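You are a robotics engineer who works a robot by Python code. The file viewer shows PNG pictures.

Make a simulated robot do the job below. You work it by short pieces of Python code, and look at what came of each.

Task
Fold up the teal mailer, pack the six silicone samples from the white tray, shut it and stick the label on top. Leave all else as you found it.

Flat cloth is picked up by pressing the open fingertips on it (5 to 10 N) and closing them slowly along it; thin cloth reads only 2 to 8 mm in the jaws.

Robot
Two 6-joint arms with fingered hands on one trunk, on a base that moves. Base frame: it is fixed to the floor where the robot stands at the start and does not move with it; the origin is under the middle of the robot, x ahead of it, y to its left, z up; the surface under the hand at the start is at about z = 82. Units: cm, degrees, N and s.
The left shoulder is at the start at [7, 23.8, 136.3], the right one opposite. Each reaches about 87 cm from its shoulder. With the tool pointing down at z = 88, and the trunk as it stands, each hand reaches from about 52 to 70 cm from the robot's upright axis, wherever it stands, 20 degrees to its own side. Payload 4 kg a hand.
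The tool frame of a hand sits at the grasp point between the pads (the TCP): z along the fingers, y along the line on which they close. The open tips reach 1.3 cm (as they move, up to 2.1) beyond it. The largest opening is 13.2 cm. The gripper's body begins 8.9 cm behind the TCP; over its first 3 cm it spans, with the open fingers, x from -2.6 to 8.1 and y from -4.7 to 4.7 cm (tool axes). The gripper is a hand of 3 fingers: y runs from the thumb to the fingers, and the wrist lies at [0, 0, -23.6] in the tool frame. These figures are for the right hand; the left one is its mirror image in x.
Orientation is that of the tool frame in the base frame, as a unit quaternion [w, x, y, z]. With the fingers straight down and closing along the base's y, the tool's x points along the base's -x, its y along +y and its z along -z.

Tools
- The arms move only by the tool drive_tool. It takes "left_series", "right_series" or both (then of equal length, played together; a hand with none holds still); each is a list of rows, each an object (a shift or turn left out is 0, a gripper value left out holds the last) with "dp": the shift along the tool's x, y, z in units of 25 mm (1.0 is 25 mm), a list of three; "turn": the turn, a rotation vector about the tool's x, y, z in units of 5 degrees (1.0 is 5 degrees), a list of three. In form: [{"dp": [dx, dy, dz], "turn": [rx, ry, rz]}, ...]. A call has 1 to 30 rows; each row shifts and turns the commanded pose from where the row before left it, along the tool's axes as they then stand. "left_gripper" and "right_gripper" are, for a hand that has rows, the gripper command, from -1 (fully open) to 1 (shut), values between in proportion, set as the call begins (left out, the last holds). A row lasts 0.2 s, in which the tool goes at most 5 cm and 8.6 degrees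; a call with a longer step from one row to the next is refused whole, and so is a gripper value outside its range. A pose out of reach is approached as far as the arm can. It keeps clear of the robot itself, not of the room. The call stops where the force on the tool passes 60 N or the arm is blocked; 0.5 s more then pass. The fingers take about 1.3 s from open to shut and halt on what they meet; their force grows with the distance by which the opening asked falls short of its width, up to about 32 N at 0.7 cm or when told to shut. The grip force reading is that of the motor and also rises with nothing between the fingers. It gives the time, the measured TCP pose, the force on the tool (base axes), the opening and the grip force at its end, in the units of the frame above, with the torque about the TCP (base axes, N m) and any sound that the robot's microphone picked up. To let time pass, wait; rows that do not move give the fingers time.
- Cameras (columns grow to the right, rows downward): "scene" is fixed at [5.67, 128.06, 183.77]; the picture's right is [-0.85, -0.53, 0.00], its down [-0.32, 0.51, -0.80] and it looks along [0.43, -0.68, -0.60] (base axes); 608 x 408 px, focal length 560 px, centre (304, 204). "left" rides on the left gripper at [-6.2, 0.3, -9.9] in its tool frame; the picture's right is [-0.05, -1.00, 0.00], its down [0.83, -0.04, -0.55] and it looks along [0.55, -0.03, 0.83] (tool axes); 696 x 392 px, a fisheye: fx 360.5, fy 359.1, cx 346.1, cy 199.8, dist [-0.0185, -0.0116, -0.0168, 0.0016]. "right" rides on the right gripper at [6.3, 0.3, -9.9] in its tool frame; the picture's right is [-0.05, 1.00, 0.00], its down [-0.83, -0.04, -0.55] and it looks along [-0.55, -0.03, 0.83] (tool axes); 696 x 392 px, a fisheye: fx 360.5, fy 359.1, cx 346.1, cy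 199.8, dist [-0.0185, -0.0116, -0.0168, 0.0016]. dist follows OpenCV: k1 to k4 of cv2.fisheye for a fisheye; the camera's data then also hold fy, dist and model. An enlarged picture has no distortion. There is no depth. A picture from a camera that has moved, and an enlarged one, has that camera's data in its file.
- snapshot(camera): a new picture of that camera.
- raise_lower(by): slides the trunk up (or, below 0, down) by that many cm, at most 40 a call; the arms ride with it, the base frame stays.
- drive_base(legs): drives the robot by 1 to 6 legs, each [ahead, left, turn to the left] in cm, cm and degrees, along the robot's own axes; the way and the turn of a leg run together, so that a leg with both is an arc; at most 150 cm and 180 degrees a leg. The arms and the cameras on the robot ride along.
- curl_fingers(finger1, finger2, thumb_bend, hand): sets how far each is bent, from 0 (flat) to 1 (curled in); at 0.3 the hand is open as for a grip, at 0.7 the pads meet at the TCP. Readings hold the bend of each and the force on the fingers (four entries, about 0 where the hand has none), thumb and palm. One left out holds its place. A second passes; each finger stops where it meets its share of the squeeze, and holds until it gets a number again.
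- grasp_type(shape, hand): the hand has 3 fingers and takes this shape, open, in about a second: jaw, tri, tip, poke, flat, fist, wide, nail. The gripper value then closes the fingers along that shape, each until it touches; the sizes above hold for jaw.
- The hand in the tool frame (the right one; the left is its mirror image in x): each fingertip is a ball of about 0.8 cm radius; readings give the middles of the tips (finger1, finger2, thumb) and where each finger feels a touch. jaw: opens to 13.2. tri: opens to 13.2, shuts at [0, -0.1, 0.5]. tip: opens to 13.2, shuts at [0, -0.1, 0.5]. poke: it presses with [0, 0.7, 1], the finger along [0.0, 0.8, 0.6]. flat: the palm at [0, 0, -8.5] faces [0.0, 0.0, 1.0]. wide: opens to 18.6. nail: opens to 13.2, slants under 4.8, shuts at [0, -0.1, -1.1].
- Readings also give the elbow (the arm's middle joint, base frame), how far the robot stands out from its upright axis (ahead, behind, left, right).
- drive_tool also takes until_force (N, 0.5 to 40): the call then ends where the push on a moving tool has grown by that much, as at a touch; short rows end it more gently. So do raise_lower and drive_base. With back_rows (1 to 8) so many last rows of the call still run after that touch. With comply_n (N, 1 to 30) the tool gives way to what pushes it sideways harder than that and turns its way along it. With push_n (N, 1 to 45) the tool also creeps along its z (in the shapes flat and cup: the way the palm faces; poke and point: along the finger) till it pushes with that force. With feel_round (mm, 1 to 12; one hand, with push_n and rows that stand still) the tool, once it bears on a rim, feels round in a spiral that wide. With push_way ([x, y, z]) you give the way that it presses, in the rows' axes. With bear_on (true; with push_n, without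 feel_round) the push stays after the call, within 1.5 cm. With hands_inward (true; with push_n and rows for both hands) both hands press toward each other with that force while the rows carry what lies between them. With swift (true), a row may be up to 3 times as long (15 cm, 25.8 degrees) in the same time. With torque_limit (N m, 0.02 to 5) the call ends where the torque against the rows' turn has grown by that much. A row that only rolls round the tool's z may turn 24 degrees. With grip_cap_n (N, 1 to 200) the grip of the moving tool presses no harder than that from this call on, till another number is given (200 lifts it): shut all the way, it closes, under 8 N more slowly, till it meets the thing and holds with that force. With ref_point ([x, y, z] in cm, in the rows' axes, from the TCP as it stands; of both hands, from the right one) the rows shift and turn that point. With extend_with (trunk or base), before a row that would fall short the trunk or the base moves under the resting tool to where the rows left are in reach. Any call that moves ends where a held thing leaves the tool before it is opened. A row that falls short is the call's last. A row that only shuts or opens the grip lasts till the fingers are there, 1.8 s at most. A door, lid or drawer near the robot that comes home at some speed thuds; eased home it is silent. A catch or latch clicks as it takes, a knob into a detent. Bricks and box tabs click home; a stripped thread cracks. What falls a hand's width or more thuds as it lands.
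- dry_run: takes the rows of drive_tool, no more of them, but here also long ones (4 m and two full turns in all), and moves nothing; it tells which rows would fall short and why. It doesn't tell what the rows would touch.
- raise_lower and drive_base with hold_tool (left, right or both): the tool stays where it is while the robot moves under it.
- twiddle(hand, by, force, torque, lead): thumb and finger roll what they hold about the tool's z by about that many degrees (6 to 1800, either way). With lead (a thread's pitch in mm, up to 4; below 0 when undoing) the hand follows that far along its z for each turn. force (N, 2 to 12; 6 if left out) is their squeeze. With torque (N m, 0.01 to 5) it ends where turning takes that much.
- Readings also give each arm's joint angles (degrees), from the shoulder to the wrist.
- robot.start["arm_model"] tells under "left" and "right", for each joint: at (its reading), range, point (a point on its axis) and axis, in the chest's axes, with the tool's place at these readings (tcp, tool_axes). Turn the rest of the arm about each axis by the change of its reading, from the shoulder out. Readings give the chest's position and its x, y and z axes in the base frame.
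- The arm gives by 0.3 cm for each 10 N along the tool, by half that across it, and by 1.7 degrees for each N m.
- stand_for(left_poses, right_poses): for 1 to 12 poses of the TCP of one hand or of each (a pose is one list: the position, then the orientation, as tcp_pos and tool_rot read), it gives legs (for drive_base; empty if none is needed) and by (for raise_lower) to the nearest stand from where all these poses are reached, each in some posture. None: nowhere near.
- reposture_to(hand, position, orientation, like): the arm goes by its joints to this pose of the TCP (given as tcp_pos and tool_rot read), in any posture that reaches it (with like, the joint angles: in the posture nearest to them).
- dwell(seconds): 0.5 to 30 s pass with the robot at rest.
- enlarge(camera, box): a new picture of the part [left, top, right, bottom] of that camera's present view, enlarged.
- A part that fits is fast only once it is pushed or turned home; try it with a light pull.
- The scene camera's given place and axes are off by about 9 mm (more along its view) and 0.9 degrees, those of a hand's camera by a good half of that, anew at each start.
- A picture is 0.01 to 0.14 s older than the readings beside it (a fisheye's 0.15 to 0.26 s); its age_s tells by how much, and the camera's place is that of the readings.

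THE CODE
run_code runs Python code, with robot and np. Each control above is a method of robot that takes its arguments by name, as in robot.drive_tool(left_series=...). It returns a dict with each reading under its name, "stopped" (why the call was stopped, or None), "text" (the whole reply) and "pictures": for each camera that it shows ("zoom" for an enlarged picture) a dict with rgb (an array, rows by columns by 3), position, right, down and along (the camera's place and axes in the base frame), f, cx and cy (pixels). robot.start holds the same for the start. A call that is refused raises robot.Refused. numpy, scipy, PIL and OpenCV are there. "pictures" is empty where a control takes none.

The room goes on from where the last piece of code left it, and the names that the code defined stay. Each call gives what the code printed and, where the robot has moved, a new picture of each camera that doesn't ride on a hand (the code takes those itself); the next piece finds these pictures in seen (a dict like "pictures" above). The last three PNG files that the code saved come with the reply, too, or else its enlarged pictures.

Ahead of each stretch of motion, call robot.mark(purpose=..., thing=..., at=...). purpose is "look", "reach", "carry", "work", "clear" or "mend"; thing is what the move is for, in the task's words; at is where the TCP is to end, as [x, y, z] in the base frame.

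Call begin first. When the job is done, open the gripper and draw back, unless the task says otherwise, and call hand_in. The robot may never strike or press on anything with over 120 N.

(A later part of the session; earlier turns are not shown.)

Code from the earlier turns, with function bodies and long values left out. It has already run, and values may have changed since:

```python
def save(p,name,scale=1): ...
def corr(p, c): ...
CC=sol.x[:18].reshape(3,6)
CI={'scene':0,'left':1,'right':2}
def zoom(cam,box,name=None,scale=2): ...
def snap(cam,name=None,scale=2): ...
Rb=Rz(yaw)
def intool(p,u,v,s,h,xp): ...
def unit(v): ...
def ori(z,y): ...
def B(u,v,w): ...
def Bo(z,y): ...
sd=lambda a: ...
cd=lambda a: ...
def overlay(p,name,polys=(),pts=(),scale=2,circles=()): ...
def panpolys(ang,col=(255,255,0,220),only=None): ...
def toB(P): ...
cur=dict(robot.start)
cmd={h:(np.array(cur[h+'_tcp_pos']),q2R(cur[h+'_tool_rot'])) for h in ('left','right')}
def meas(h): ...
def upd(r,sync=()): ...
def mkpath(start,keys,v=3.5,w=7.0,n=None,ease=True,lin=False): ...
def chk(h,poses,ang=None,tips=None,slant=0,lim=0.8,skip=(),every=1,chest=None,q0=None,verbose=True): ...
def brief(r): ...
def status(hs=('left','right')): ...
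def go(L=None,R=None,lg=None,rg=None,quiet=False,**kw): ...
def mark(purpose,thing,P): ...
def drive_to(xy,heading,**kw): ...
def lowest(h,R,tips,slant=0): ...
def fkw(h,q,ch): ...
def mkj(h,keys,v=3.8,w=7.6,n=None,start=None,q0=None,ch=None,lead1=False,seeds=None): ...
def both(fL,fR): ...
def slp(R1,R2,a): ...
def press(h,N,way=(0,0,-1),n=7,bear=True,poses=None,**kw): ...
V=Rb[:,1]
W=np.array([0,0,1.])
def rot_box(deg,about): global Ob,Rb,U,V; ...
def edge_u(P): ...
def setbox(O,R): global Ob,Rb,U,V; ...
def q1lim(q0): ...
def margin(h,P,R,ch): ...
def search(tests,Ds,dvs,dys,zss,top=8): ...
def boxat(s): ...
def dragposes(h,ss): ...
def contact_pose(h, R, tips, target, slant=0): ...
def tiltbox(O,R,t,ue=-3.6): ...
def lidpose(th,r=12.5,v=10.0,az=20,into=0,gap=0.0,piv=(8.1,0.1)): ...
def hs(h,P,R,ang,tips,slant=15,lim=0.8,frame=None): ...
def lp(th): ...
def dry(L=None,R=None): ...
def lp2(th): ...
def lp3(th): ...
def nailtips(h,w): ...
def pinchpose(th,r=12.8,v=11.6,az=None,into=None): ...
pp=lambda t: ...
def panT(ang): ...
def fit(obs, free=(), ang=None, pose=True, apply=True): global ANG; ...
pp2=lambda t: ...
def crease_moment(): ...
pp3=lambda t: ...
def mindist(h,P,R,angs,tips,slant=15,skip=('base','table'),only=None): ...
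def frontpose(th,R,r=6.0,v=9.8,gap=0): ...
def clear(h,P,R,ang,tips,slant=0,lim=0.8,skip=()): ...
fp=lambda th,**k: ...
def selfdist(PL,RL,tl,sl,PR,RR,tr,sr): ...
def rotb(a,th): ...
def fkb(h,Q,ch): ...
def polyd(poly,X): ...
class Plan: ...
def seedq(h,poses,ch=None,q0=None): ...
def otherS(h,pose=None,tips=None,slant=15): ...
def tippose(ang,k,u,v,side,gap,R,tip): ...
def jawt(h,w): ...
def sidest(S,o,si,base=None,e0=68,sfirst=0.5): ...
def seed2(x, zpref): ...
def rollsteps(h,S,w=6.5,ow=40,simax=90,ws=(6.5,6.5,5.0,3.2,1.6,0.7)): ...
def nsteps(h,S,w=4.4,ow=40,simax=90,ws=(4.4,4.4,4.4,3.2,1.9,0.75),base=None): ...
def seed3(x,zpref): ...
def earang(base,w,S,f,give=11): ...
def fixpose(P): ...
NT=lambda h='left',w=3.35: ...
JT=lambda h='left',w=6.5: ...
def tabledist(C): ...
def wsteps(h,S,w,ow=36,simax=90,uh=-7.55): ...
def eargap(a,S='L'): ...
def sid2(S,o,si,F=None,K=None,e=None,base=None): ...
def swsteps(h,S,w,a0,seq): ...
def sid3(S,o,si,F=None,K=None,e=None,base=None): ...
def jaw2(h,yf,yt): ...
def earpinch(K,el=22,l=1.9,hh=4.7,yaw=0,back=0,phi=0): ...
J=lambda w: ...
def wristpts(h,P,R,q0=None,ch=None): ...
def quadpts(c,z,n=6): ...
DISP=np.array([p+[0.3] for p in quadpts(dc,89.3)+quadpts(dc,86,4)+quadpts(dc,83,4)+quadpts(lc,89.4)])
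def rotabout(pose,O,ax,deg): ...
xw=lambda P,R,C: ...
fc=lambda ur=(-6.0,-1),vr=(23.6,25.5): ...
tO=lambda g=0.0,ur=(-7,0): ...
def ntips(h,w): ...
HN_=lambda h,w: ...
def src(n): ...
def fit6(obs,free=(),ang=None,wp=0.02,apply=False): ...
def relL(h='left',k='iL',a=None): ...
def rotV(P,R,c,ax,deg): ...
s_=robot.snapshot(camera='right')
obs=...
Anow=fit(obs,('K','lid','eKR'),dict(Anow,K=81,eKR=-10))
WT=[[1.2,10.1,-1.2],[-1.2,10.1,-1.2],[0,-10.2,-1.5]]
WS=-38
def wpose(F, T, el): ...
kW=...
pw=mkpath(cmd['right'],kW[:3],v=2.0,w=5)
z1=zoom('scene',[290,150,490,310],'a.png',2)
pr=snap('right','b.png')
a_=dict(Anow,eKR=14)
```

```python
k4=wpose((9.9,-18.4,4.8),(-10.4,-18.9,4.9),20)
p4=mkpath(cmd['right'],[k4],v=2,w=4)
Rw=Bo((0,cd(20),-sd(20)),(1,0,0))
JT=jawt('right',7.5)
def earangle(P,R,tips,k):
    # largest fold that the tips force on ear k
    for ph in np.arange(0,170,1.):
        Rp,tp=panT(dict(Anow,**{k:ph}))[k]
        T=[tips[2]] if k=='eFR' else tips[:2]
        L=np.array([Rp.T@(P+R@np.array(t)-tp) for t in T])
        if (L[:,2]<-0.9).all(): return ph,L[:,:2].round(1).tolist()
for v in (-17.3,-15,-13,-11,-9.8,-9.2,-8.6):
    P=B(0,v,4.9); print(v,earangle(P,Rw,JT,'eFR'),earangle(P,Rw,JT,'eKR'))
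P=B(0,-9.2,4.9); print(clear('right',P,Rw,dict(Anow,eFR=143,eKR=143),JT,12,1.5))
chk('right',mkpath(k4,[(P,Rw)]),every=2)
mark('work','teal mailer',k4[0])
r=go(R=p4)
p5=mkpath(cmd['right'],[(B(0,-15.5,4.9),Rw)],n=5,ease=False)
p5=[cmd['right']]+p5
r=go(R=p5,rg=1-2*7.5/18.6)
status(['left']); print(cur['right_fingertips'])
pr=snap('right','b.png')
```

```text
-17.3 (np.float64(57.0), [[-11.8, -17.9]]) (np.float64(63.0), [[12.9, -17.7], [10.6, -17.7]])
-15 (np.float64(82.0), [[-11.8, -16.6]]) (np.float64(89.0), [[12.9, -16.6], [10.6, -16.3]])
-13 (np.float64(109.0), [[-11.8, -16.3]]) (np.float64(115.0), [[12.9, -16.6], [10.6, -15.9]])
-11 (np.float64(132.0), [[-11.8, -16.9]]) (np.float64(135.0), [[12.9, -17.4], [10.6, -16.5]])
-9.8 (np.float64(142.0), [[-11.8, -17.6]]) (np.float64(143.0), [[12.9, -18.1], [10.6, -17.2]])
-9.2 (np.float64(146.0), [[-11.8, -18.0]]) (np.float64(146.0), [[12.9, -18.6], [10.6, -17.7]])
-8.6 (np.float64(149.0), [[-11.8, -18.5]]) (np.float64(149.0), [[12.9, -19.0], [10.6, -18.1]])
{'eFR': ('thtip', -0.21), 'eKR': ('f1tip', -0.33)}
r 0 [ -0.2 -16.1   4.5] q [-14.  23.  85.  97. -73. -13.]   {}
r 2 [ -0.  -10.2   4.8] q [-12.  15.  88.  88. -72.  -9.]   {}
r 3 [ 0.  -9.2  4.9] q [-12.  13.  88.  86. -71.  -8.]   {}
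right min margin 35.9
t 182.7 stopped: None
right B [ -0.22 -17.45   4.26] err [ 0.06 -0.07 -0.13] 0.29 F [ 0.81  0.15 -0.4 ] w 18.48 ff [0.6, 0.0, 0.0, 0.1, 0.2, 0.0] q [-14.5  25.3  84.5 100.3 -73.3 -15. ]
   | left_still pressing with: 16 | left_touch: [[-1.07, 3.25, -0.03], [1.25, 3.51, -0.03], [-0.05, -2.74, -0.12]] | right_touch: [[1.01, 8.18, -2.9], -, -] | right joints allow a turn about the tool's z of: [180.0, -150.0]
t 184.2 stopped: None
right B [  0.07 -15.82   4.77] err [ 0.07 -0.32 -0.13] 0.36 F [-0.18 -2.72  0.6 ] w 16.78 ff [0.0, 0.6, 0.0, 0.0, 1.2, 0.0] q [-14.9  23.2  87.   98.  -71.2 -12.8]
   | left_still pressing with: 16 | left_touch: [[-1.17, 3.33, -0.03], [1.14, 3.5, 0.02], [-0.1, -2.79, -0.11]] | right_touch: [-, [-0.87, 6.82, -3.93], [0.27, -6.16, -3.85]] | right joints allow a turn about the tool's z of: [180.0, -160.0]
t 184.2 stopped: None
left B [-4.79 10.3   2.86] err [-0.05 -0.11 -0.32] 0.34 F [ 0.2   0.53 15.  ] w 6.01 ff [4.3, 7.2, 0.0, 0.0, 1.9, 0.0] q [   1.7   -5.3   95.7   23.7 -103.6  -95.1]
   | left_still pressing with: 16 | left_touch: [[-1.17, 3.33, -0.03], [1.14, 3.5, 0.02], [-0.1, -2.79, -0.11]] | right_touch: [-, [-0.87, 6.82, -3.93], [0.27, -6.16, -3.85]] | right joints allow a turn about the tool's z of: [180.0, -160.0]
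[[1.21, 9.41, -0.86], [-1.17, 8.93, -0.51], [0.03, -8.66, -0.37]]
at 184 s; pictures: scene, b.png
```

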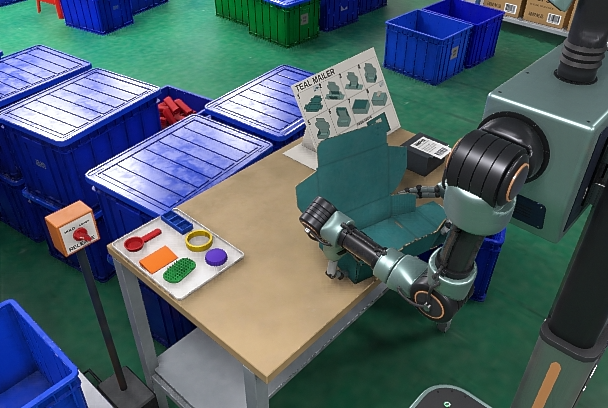

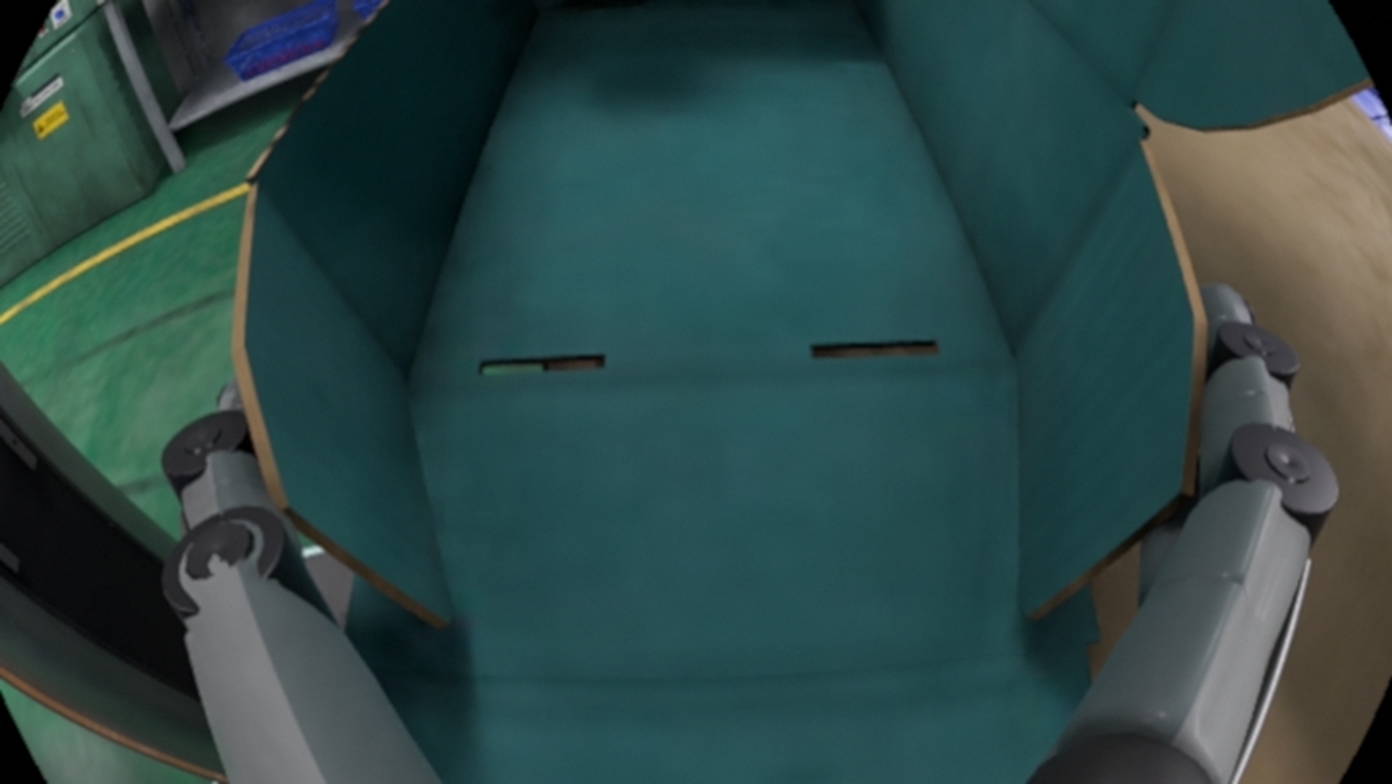

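```python
print(cur['right_bend'],cur['left_bend'])
mark('work','teal mailer',cmd['right'][0])
r=upd(robot.curl_fingers(finger1=0.47,finger2=0.47,thumb_bend=0.47,hand='right'))
status(); print(cur['right_fingertips'],cur['right_bend'],cur['right_shape'])
pr=snap('right','b.png')
```

```text
[0.11, 0.16, 0.06] [0.53, 0.52, 0.42]
t 185.5 stopped: None
left B [-4.79 10.29  2.82] err [-0.04 -0.12 -0.36] 0.34 F [ 0.11  0.71 14.7 ] w 6.01 ff [4.2, 7.0, 0.0, 0.0, 2.1, 0.0] q [   1.7   -5.3   95.6   23.7 -103.5  -95.1]
right B [  0.05 -15.86   4.77] err [ 0.05 -0.36 -0.13] 0.34 F [-0.9 -1.4  1.2] w 10.33 ff [1.5, 0.0, 0.0, 0.1, 1.6, 0.0] q [-14.9  23.3  87.   98.1 -71.1 -12.6]
   | left_mean force: [0.04, 1.18, 14.74] | left_still pressing with: 16 | left_touch: [[-1.09, 3.32, 0.0], [1.29, 3.54, -0.03], [-0.16, -2.81, -0.03]] | right_mean force: [-0.77, -1.85, 1.15] | right_touch: [[1.61, 4.38, 1.86], -, [0.35, -7.05, 0.61]]
[[1.23, 4.22, 0.92], [-1.17, 7.98, 0.17], [0.06, -7.57, 0.3]] [0.49, 0.25, 0.31] fingers
at 186 s; pictures: scene, b.png
```

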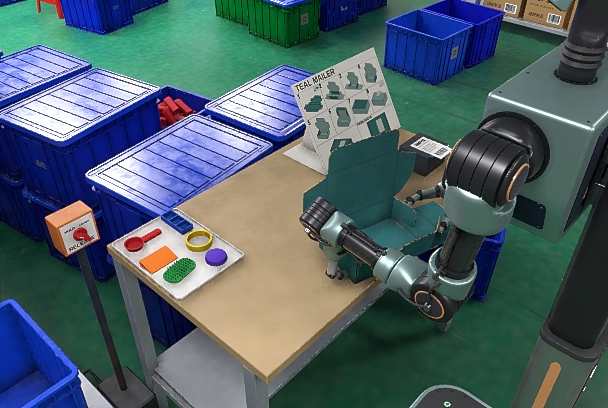

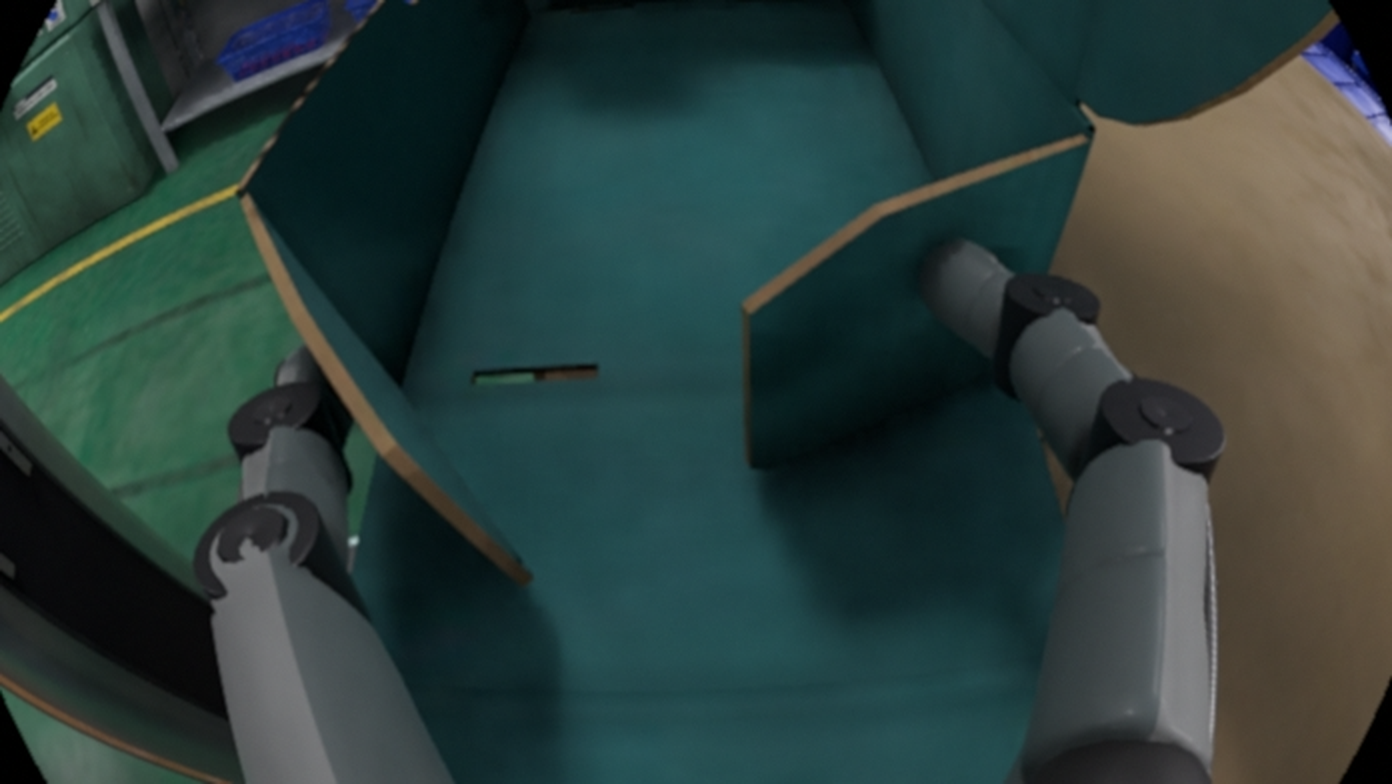

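```python
p6=mkpath(cmd['right'],[(B(0.3,-14.6,4.9),Rw)],n=4,ease=False)
r=go(R=p6)
status(['left']); print(cur['right_fingertips'],cur['right_bend'],cur['right_shape'])
pr=snap('right','b.png')
```

```text
t 186.8 stopped: None
right B [  0.44 -14.85   4.74] err [ 0.14 -0.25 -0.16] 0.53 F [ 0.01 -3.62  1.  ] w 9.87 ff [1.3, 0.0, 0.0, 0.0, 2.1, 0.0] q [-13.9  21.9  86.8  96.4 -71.5 -12. ]
   | left_still pressing with: 16 | left_touch: [[-1.11, 3.29, 0.0], [1.29, 3.66, 0.06], [-0.06, -2.83, -0.07]] | right_touch: [[1.67, 3.9, 1.87], -, [0.3, -7.14, 0.94]] | right joints allow a turn about the tool's z of: [180.0, -160.0]
t 186.8 stopped: None
left B [-4.7  10.32  2.82] err [ 0.04 -0.09 -0.36] 0.34 F [-0.56  0.51 14.2 ] w 6.01 ff [4.2, 7.1, 0.1, 0.1, 2.2, 0.0] q [   1.7   -5.3   95.5   23.7 -103.5  -95.1]
   | left_still pressing with: 16 | left_touch: [[-1.11, 3.29, 0.0], [1.29, 3.66, 0.06], [-0.06, -2.83, -0.07]] | right_touch: [[1.67, 3.9, 1.87], -, [0.3, -7.14, 0.94]] | right joints allow a turn about the tool's z of: [180.0, -160.0]
[[1.14, 3.77, 0.86], [-1.17, 7.98, 0.17], [0.06, -7.56, 0.32]] [0.51, 0.25, 0.31] fingers
at 187 s; pictures: scene, b.png
```

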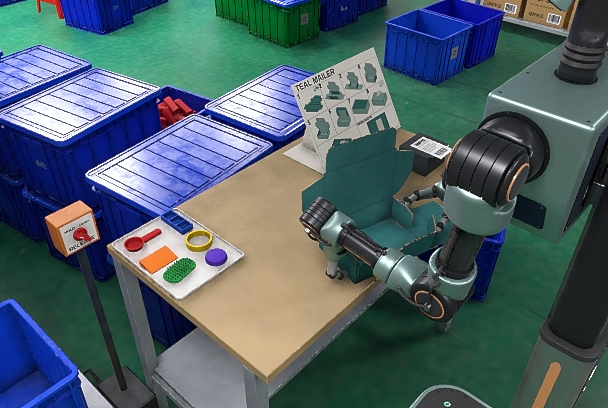

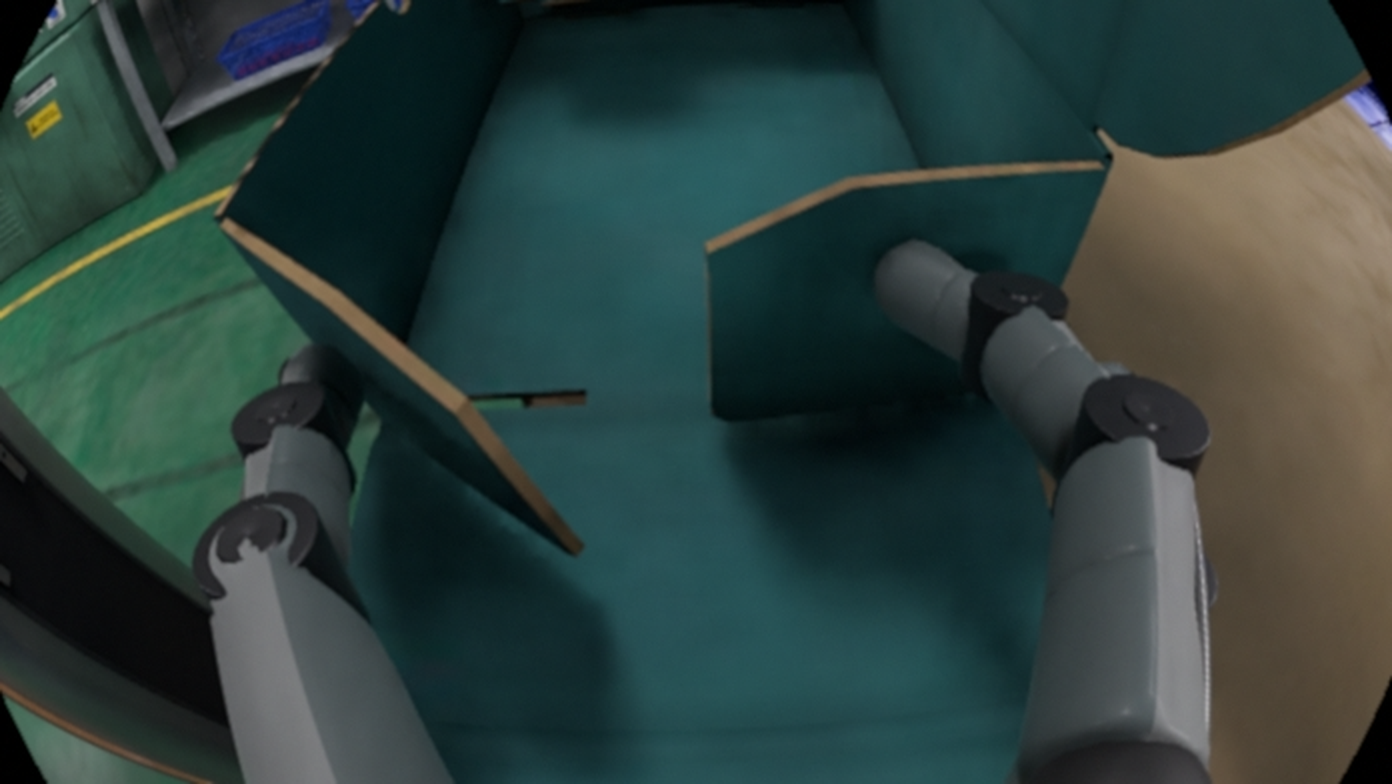

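```python
r=upd(robot.curl_fingers(finger2=0.48,thumb_bend=0.48,hand='right'))
status(['right']); print(cur['right_fingertips'],cur['right_bend'],cur['right_shape'])
pr=snap('right','b.png')
```

```text
t 188.0 stopped: None
right B [  0.42 -14.86   4.79] err [ 0.12 -0.26 -0.11] 0.33 F [-1.34 -3.8   1.1 ] w 9.76 ff [0.9, 0.0, 0.0, 0.1, 1.8, 0.0] q [-14.   21.9  86.9  96.3 -71.4 -12. ]
   | left_mean force: [0.1, 0.84, 14.77] | left_still pressing with: 16 | left_touch: [[-1.09, 3.39, 0.03], [1.24, 3.64, -0.02], [-0.08, -2.82, -0.16]] | right_mean force: [-2.12, -2.08, 1.0] | right_touch: [[1.62, 3.91, 1.77], -, [0.26, -6.99, 0.75]]
[[1.14, 3.77, 0.86], [-1.24, 4.96, 0.65], [-0.08, -7.4, 0.33]] [0.51, 0.45, 0.35] fingers
at 188 s; pictures: scene, b.png
```

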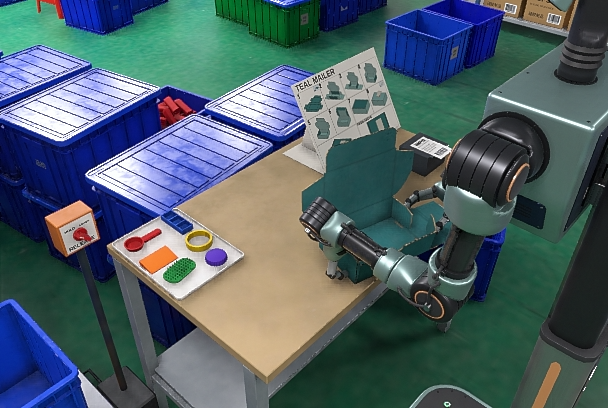

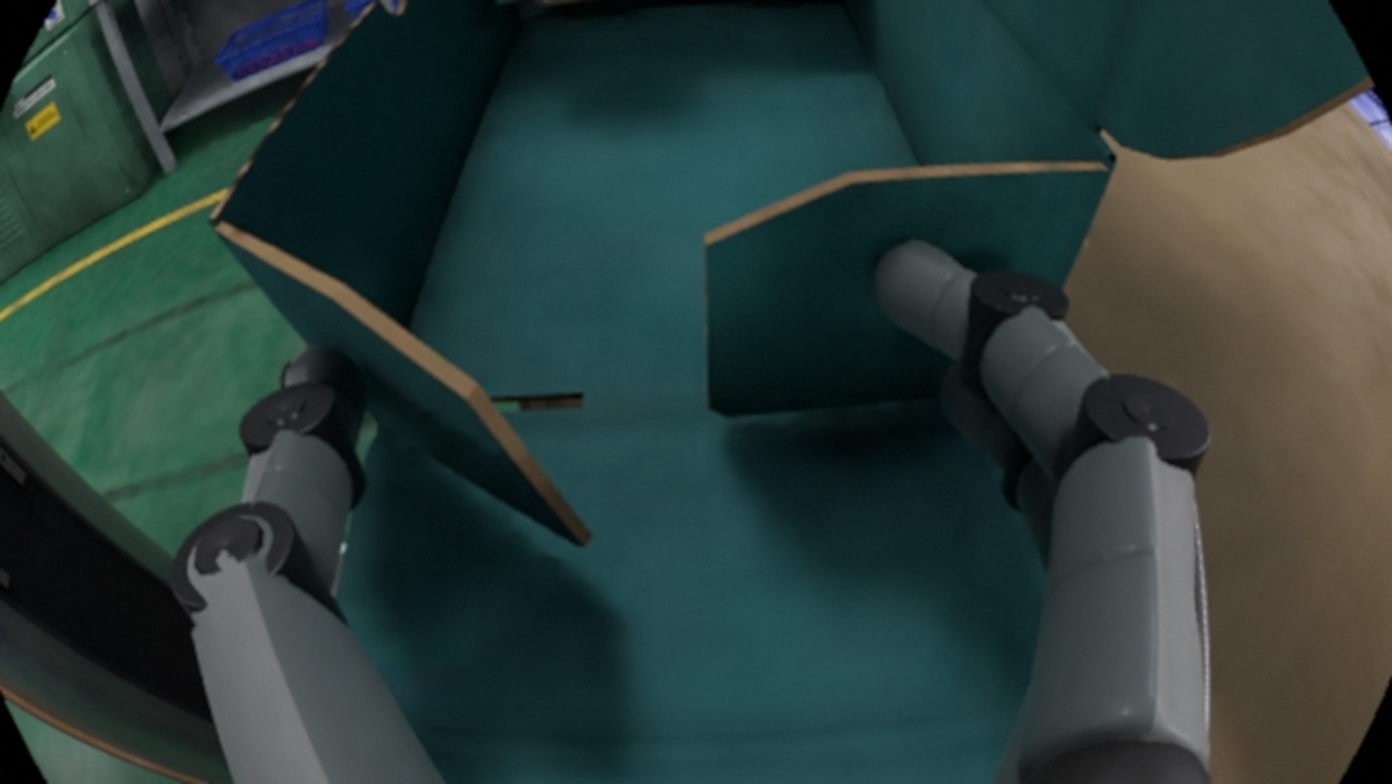

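```python
r=upd(robot.curl_fingers(thumb_bend=0.49,hand='right'))
status(['right']); print(cur['right_fingertips'],cur['right_bend'],cur['right_shape'])
pr=snap('right','b.png')
```

```text
t 189.1 stopped: None
right B [  0.46 -14.83   4.78] err [ 0.16 -0.23 -0.12] 0.33 F [ 0.36 -1.27  0.1 ] w 6.04 ff [1.0, 0.0, 0.0, 0.1, 0.7, 0.0] q [-14.   21.8  86.9  96.4 -71.2 -12. ]
   | left_mean force: [0.22, 0.8, 15.01] | left_still pressing with: 16 | left_touch: [[-1.03, 3.46, -0.05], [1.23, 3.58, -0.05], [-0.02, -2.77, -0.06]] | right_mean force: [-1.49, -2.03, 0.43] | right_touch: [[1.55, 4.08, 1.78], -, [0.53, -4.0, 1.59]]
[[1.21, 3.9, 0.86], [-1.23, 4.52, 0.48], [-0.01, -3.59, 0.64]] [0.5, 0.48, 0.57] fingers
at 189 s; pictures: scene, b.png
```

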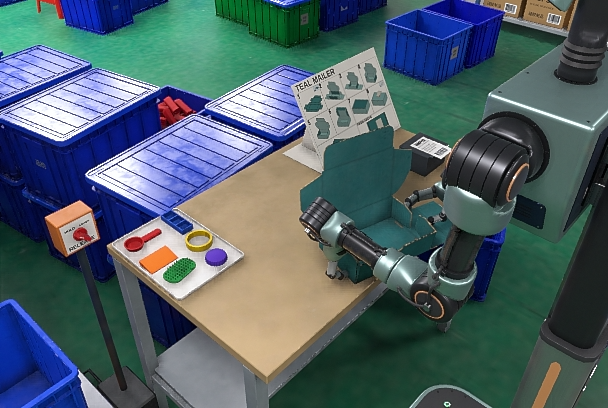

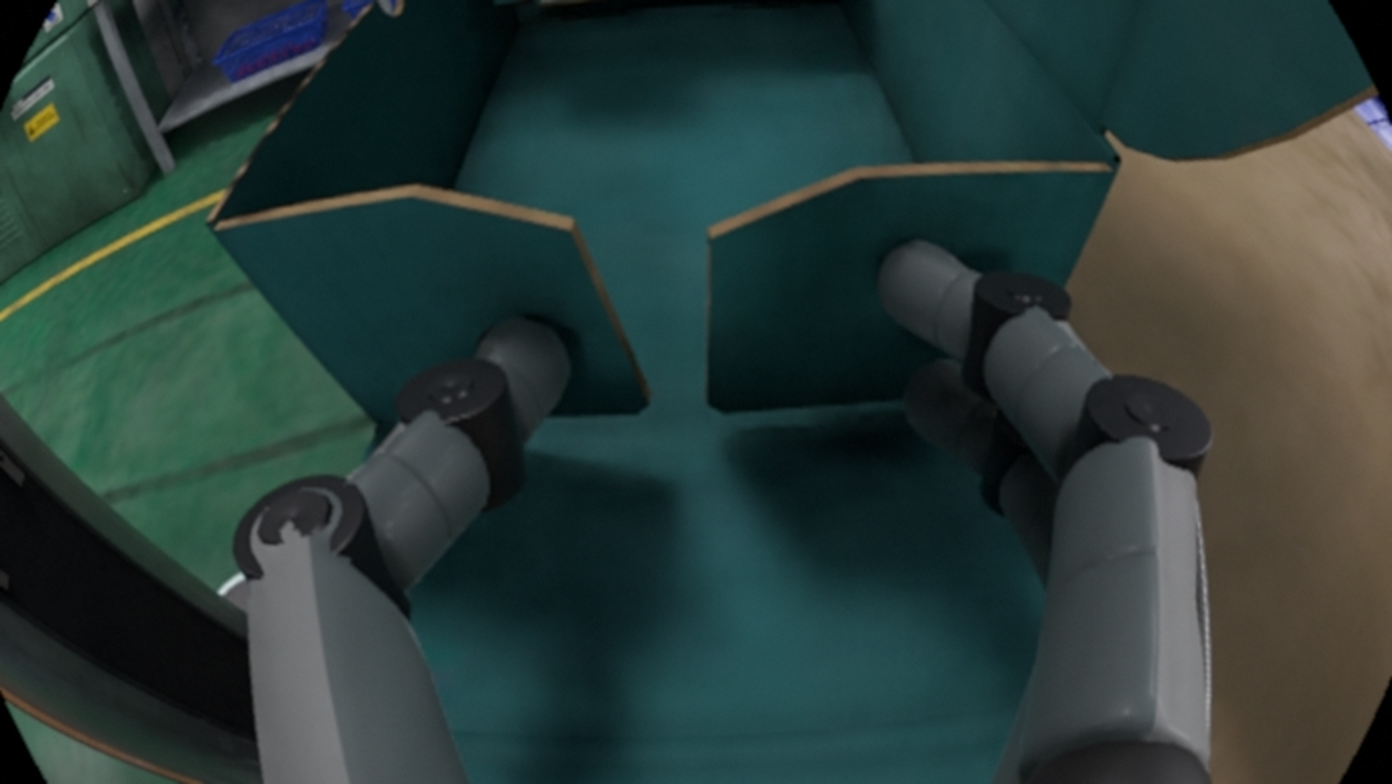

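```python
z1=zoom('scene',[290,150,490,310],'a.png',2)
obs=[(pr,214,222,2,'F',-15.5,-12.25,0),(pr,1110,135,2,'K',15.65,-12.25,0),(pr,412,190,2,'eFR',-15.0,-17.45,0),(pr,573,224,2,'eFR',-13.8,-19.95,0),(pr,650,402,2,'eFR',-8.7,-19.95,0),
(pr,858,173,2,'eKR',15.0,-17.45,0),(pr,711,233,2,'eKR',13.8,-19.95,0),(pr,708,403,2,'eKR',8.7,-19.95,0),(pr,377,424,2,'base',-8.1,-12.45,0.1),(z1,431,683,2,'base',-8.2,12.55,-0.1),(z1,248,495,2,'base',8.2,12.55,-0.1)]
Anow=fit(obs,('F','K','eFR','eKR'),dict(Anow,eFR=85,eKR=85))
overlay(pr,'b.png',panpolys(Anow)); overlay(z1,'a.png',panpolys(Anow))
TR=cur['right_fingertips']; print(toB(meas('right')[0]))
for u,v in ((-0.4,-12),(-0.4,-10),(-0.4,-9),(-0.4,-8.4),(-0.4,-8)):
    P=B(u,v,4.9); print(v,earangle(P,Rw,TR,'eFR'),earangle(P,Rw,TR,'eKR'))
```

```text
dpose [-0.13  0.14 -0.35] {'F': 80.2, 'K': 88.2, 'eFR': 82.1, 'eKR': 87.2} res [0.07 0.42 0.03 0.02 0.07 0.08 0.08 0.02 0.15 0.3  0.17]
[  0.68 -14.96   4.78]
-12 (np.float64(112.0), [[-11.8, -17.0]]) (np.float64(119.0), [[13.5, -17.2], [11.4, -16.0]])
-10 (np.float64(131.0), [[-11.8, -17.7]]) (np.float64(136.0), [[13.5, -18.1], [11.4, -16.7]])
-9 (np.float64(138.0), [[-11.8, -18.3]]) (np.float64(142.0), [[13.5, -18.7], [11.4, -17.4]])
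-8.4 (np.float64(142.0), [[-11.8, -18.7]]) (np.float64(146.0), [[13.5, -19.1], [11.4, -17.8]])
-8 (np.float64(144.0), [[-11.8, -19.0]]) (np.float64(147.0), [[13.5, -19.5], [11.4, -18.1]])
at 189 s; pictures: b.png, a.png
```

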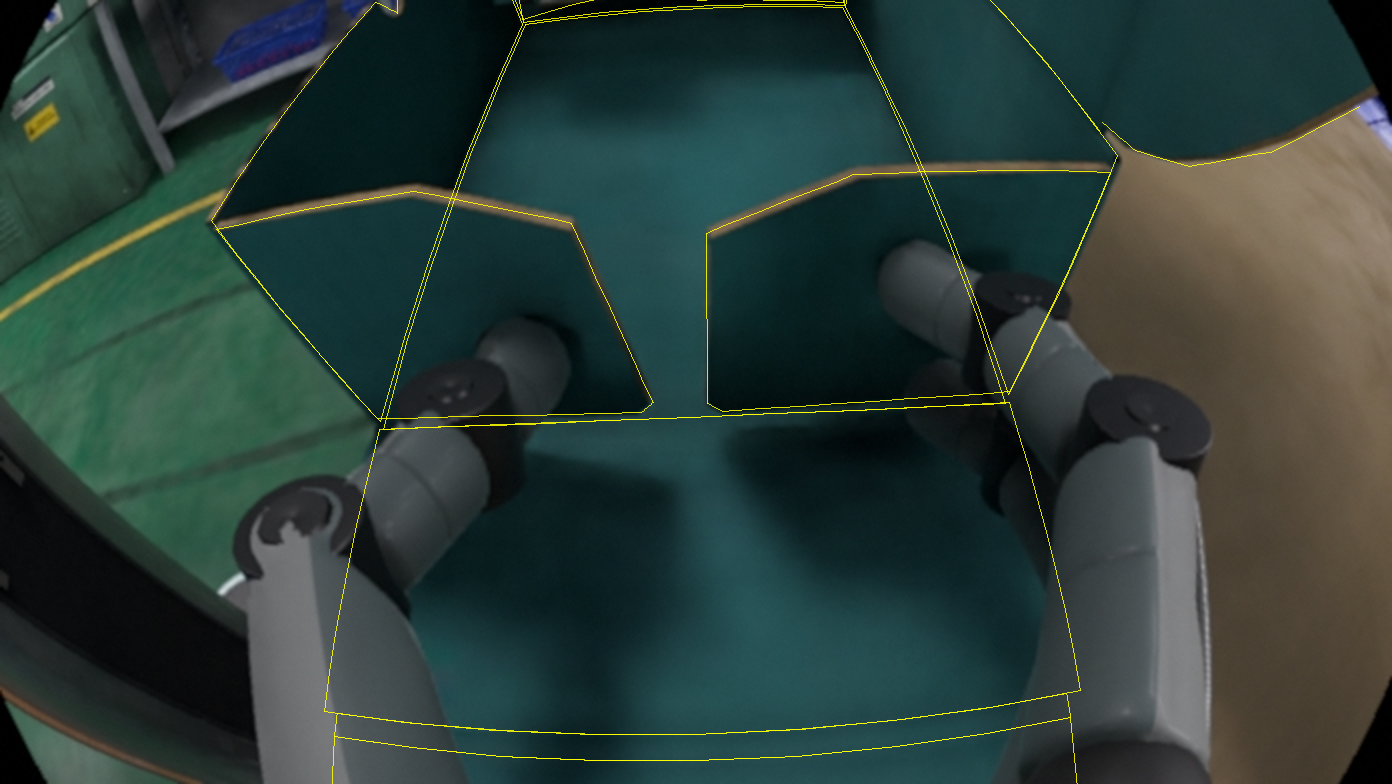

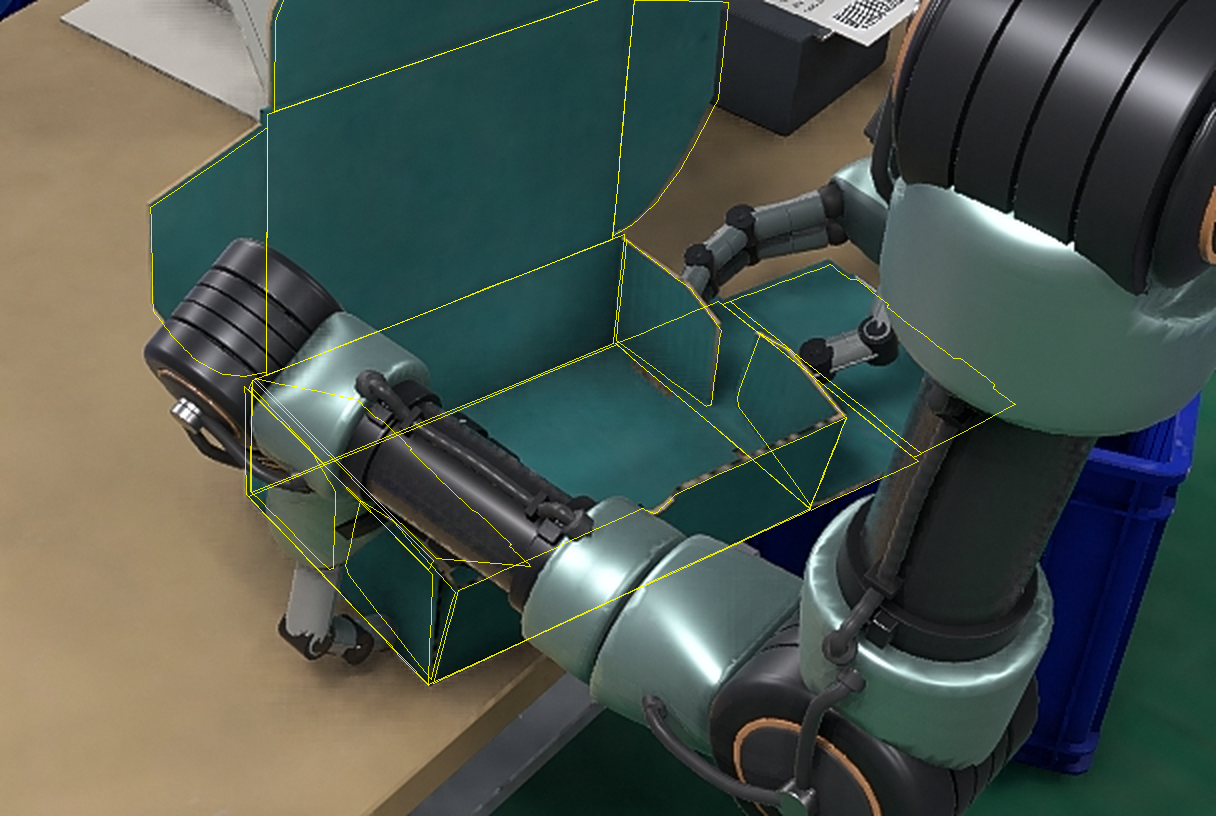

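```python
pin=mkpath(cmd['right'],[(B(-0.2,-12,4.9),Rw),(B(-0.5,-8.3,5.0),Rw)],v=1.6,w=5)
pout=mkpath(pin[-1],[(B(-0.2,-15.8,4.7),Rw)],v=2.6,w=5)
print(len(pin),len(pout),clear('right',*pin[-1],dict(Anow,K=82,eFR=142,eKR=144),TR,15,1.2))
mark('work','teal mailer',pout[-1][0])
r=go(R=pin+pout)
status(['left']); print(cur['right_fingertips'])
pr=snap('right','b.png'); z1=zoom('scene',[290,150,490,310],'a.png',2)
a_=dict(Anow,K=81,eFR=72,eKR=72)
overlay(pr,'b.png',panpolys(a_)); overlay(z1,'a.png',panpolys(a_))
```

```text
6 5 {'eFR': ('thtip', -0.06), 'eKR': ('f2tip', 0.3)}
t 191.8 stopped: stopped in row 11 (right hand): the held thing left the tool; the commanded pose is now the measured one
right B [ -0.22 -14.34   4.56] err [-0.02  1.46 -0.14] 0.18 F [ 0.42 -0.91 -0.7 ] w 6.18 ff [0.3, 0.0, 0.0, 0.1, 0.2, 0.1] q [-15.1  20.8  88.1  95.3 -70.8 -11.8]
   | left_still pressing with: 16 | left_touch: [[-1.11, 3.37, 0.0], [1.17, 3.56, 0.04], [-0.08, -2.64, -0.08]] | right joints allow a turn about the tool's z of: [180.0, -160.0] | stopped in row 11 (right hand): the held thing left the tool; the commanded pose is now the measured one
t 191.8 stopped: stopped in row 11 (right hand): the held thing left the tool; the commanded pose is now the measured one
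left B [-4.62 10.19  2.76] err [ 0.06 -0.05 -0.42] 0.28 F [-1.77 -0.94 15.3 ] w 6.02 ff [4.4, 7.4, 0.0, 0.0, 1.4, 0.0] q [   1.7   -5.3   95.3   23.7 -103.4  -95.2]
   | left_still pressing with: 16 | left_touch: [[-1.11, 3.37, 0.0], [1.17, 3.56, 0.04], [-0.08, -2.64, -0.08]] | right joints allow a turn about the tool's z of: [180.0, -160.0] | stopped in row 11 (right hand): the held thing left the tool; the commanded pose is now the measured one
[[1.21, 3.9, 0.86], [-1.23, 4.52, 0.48], [-0.01, -3.59, 0.64]]
at 192 s; pictures: scene, b.png, a.png
```

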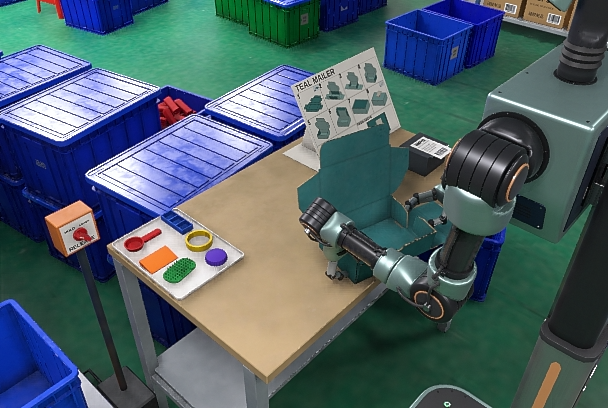

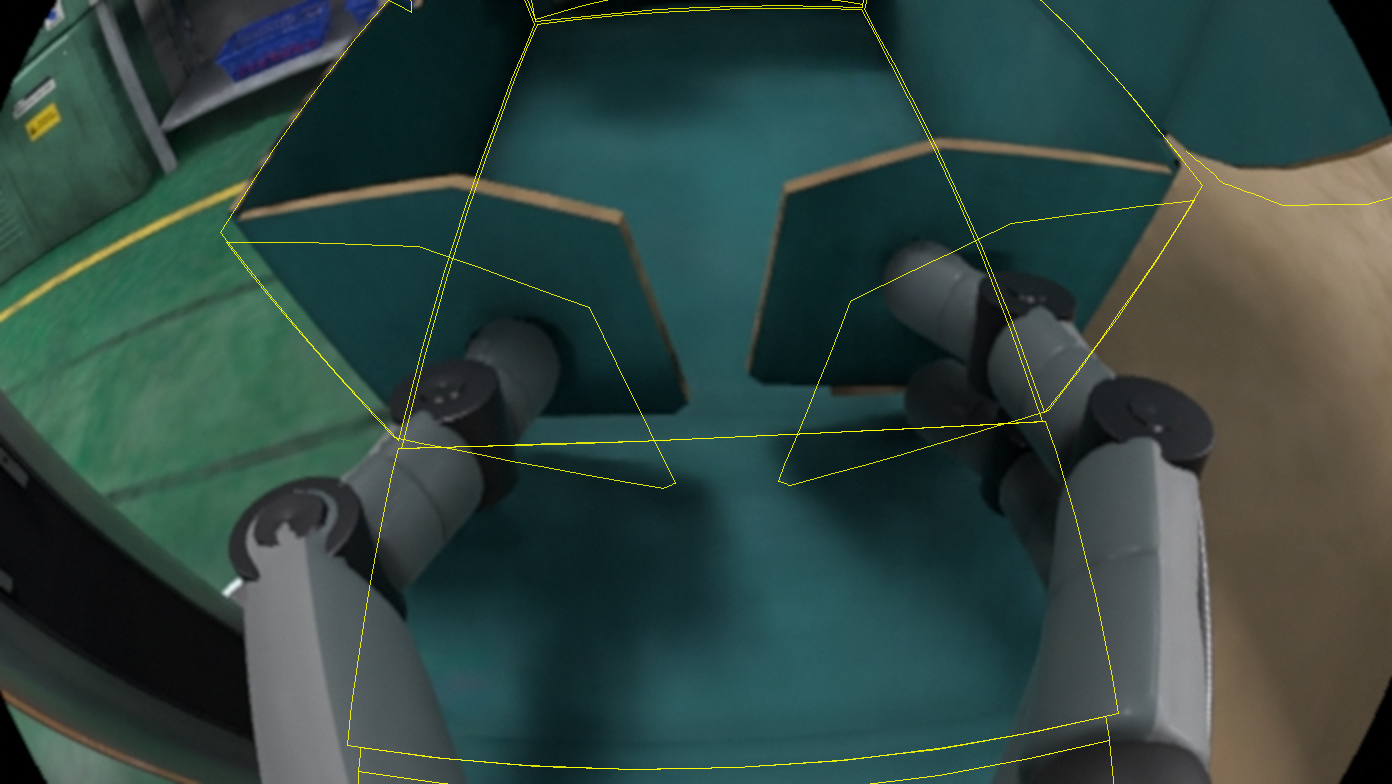

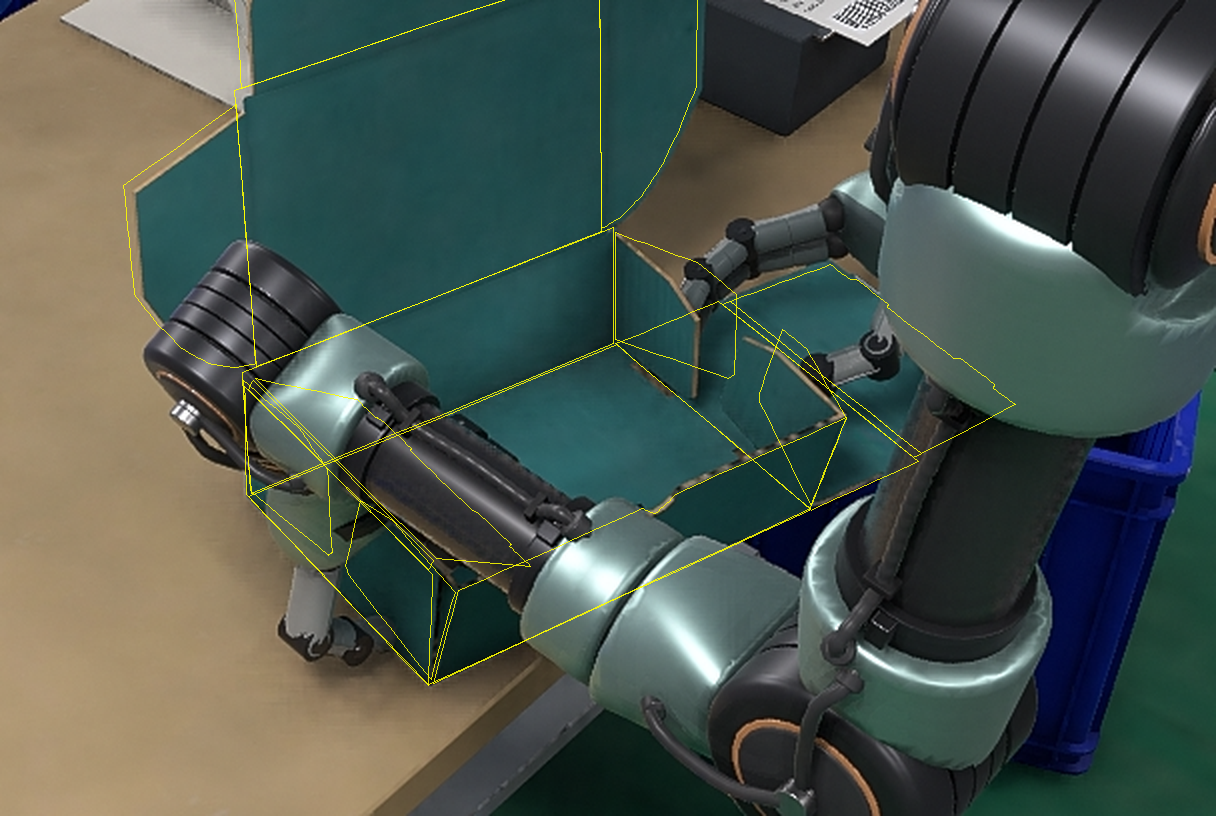

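```python
Anow.update(K=82.5,eFR=76,eKR=80)
WT=[[1.2,10.15,-1.35],[-1.2,10.15,-1.3],[0,-10.12,-1.5]]
Pp=B(0.0,-10.45,3.9)
P0,R0=cmd['right']
pR=[(P0-0.6*V,R0),(P0-1.2*V,R0),(P0-1.3*V,R0),(P0-1.0*V,R0)]
pR+=mkpath(pR[-1],[(Pp,Rw)],v=1.6,w=4)
for P,R in pR[3:]: print(toB(P).round(1),clear('right',P,R,Anow,WT,WS,1.0))
chk('right',pR,verbose=False)
PL,RL=cmd['left']=meas('left')
n=len(pR); pL=[(PL,RL)]*(n-3)+[(PL+W*a,RL) for a in (0.6,1.2,1.5)]
mark('reach','teal mailer',Pp)
r=go(R=pR,L=pL,rg=-1)
cmd['left']=meas('left')
print(cur['right_fingertips'],cur['right_shape'])
pr=snap('right','b.png'); zl=zoom('left',[230,50,490,392],'a.png',2)
overlay(pr,'b.png',panpolys(Anow))
```

```text
[ -0.2 -15.3   4.6] {}
[ -0.2 -14.8   4.5] {}
[ -0.1 -13.5   4.3] {}
[ -0.1 -12.2   4.1] {'F': ('thtip', 0.95), 'K': ('f1tip', 0.45), 'eFR': ('thtip', 0.93), 'eKR': ('f1d', 0.47)}
[ -0.  -10.9   4. ] {'F': ('thd', -0.0), 'K': ('f1d', -0.33), 'eFR': ('thd', -0.03), 'eKR': ('f1d', -0.36)}
[  0.  -10.5   3.9] {'F': ('thd', -0.32), 'K': ('f1d', -0.72), 'flR': ('f1DIP', 0.96), 'eFR': ('thd', -0.29), 'eKR': ('f1d', -0.77)}
right min margin 37.3
t 194.1 stopped: None
left B [-4.9  10.37  3.5 ] err [-0.28  0.18 -0.76] 0.97 F [-1.05  2.49 -1.2 ] w 6.08 ff [0.6, 1.5, 0.0, 0.1, 3.9, 0.0] q [   1.4   -5.8   97.4   22.6 -105.3  -94.4]
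right B [  0.05 -10.38   4.02] err [0.05 0.07 0.12] 0.3 F [ 0.99 -3.07  0.8 ] w 18.58 ff [2.4, 0.1, 0.0, 0.0, 0.0, 0.0] q [-12.9  14.5  87.3  88.6 -70.8 -10.4]
   | left_touch: [[-1.04, 2.97, 0.2], [1.25, 3.22, 0.1], [-0.09, -3.13, -0.08]] | right_touch: [[1.38, 9.22, -1.9], -, -] | left joints allow a turn about the tool's z of: [70.0, -260.0] | right joints allow a turn about the tool's z of: [180.0, -160.0]
[[1.19, 10.32, -1.41], [-1.19, 10.24, -1.29], [-0.01, -10.2, -1.57]] wide
at 194 s; pictures: scene, a.png, b.png
```

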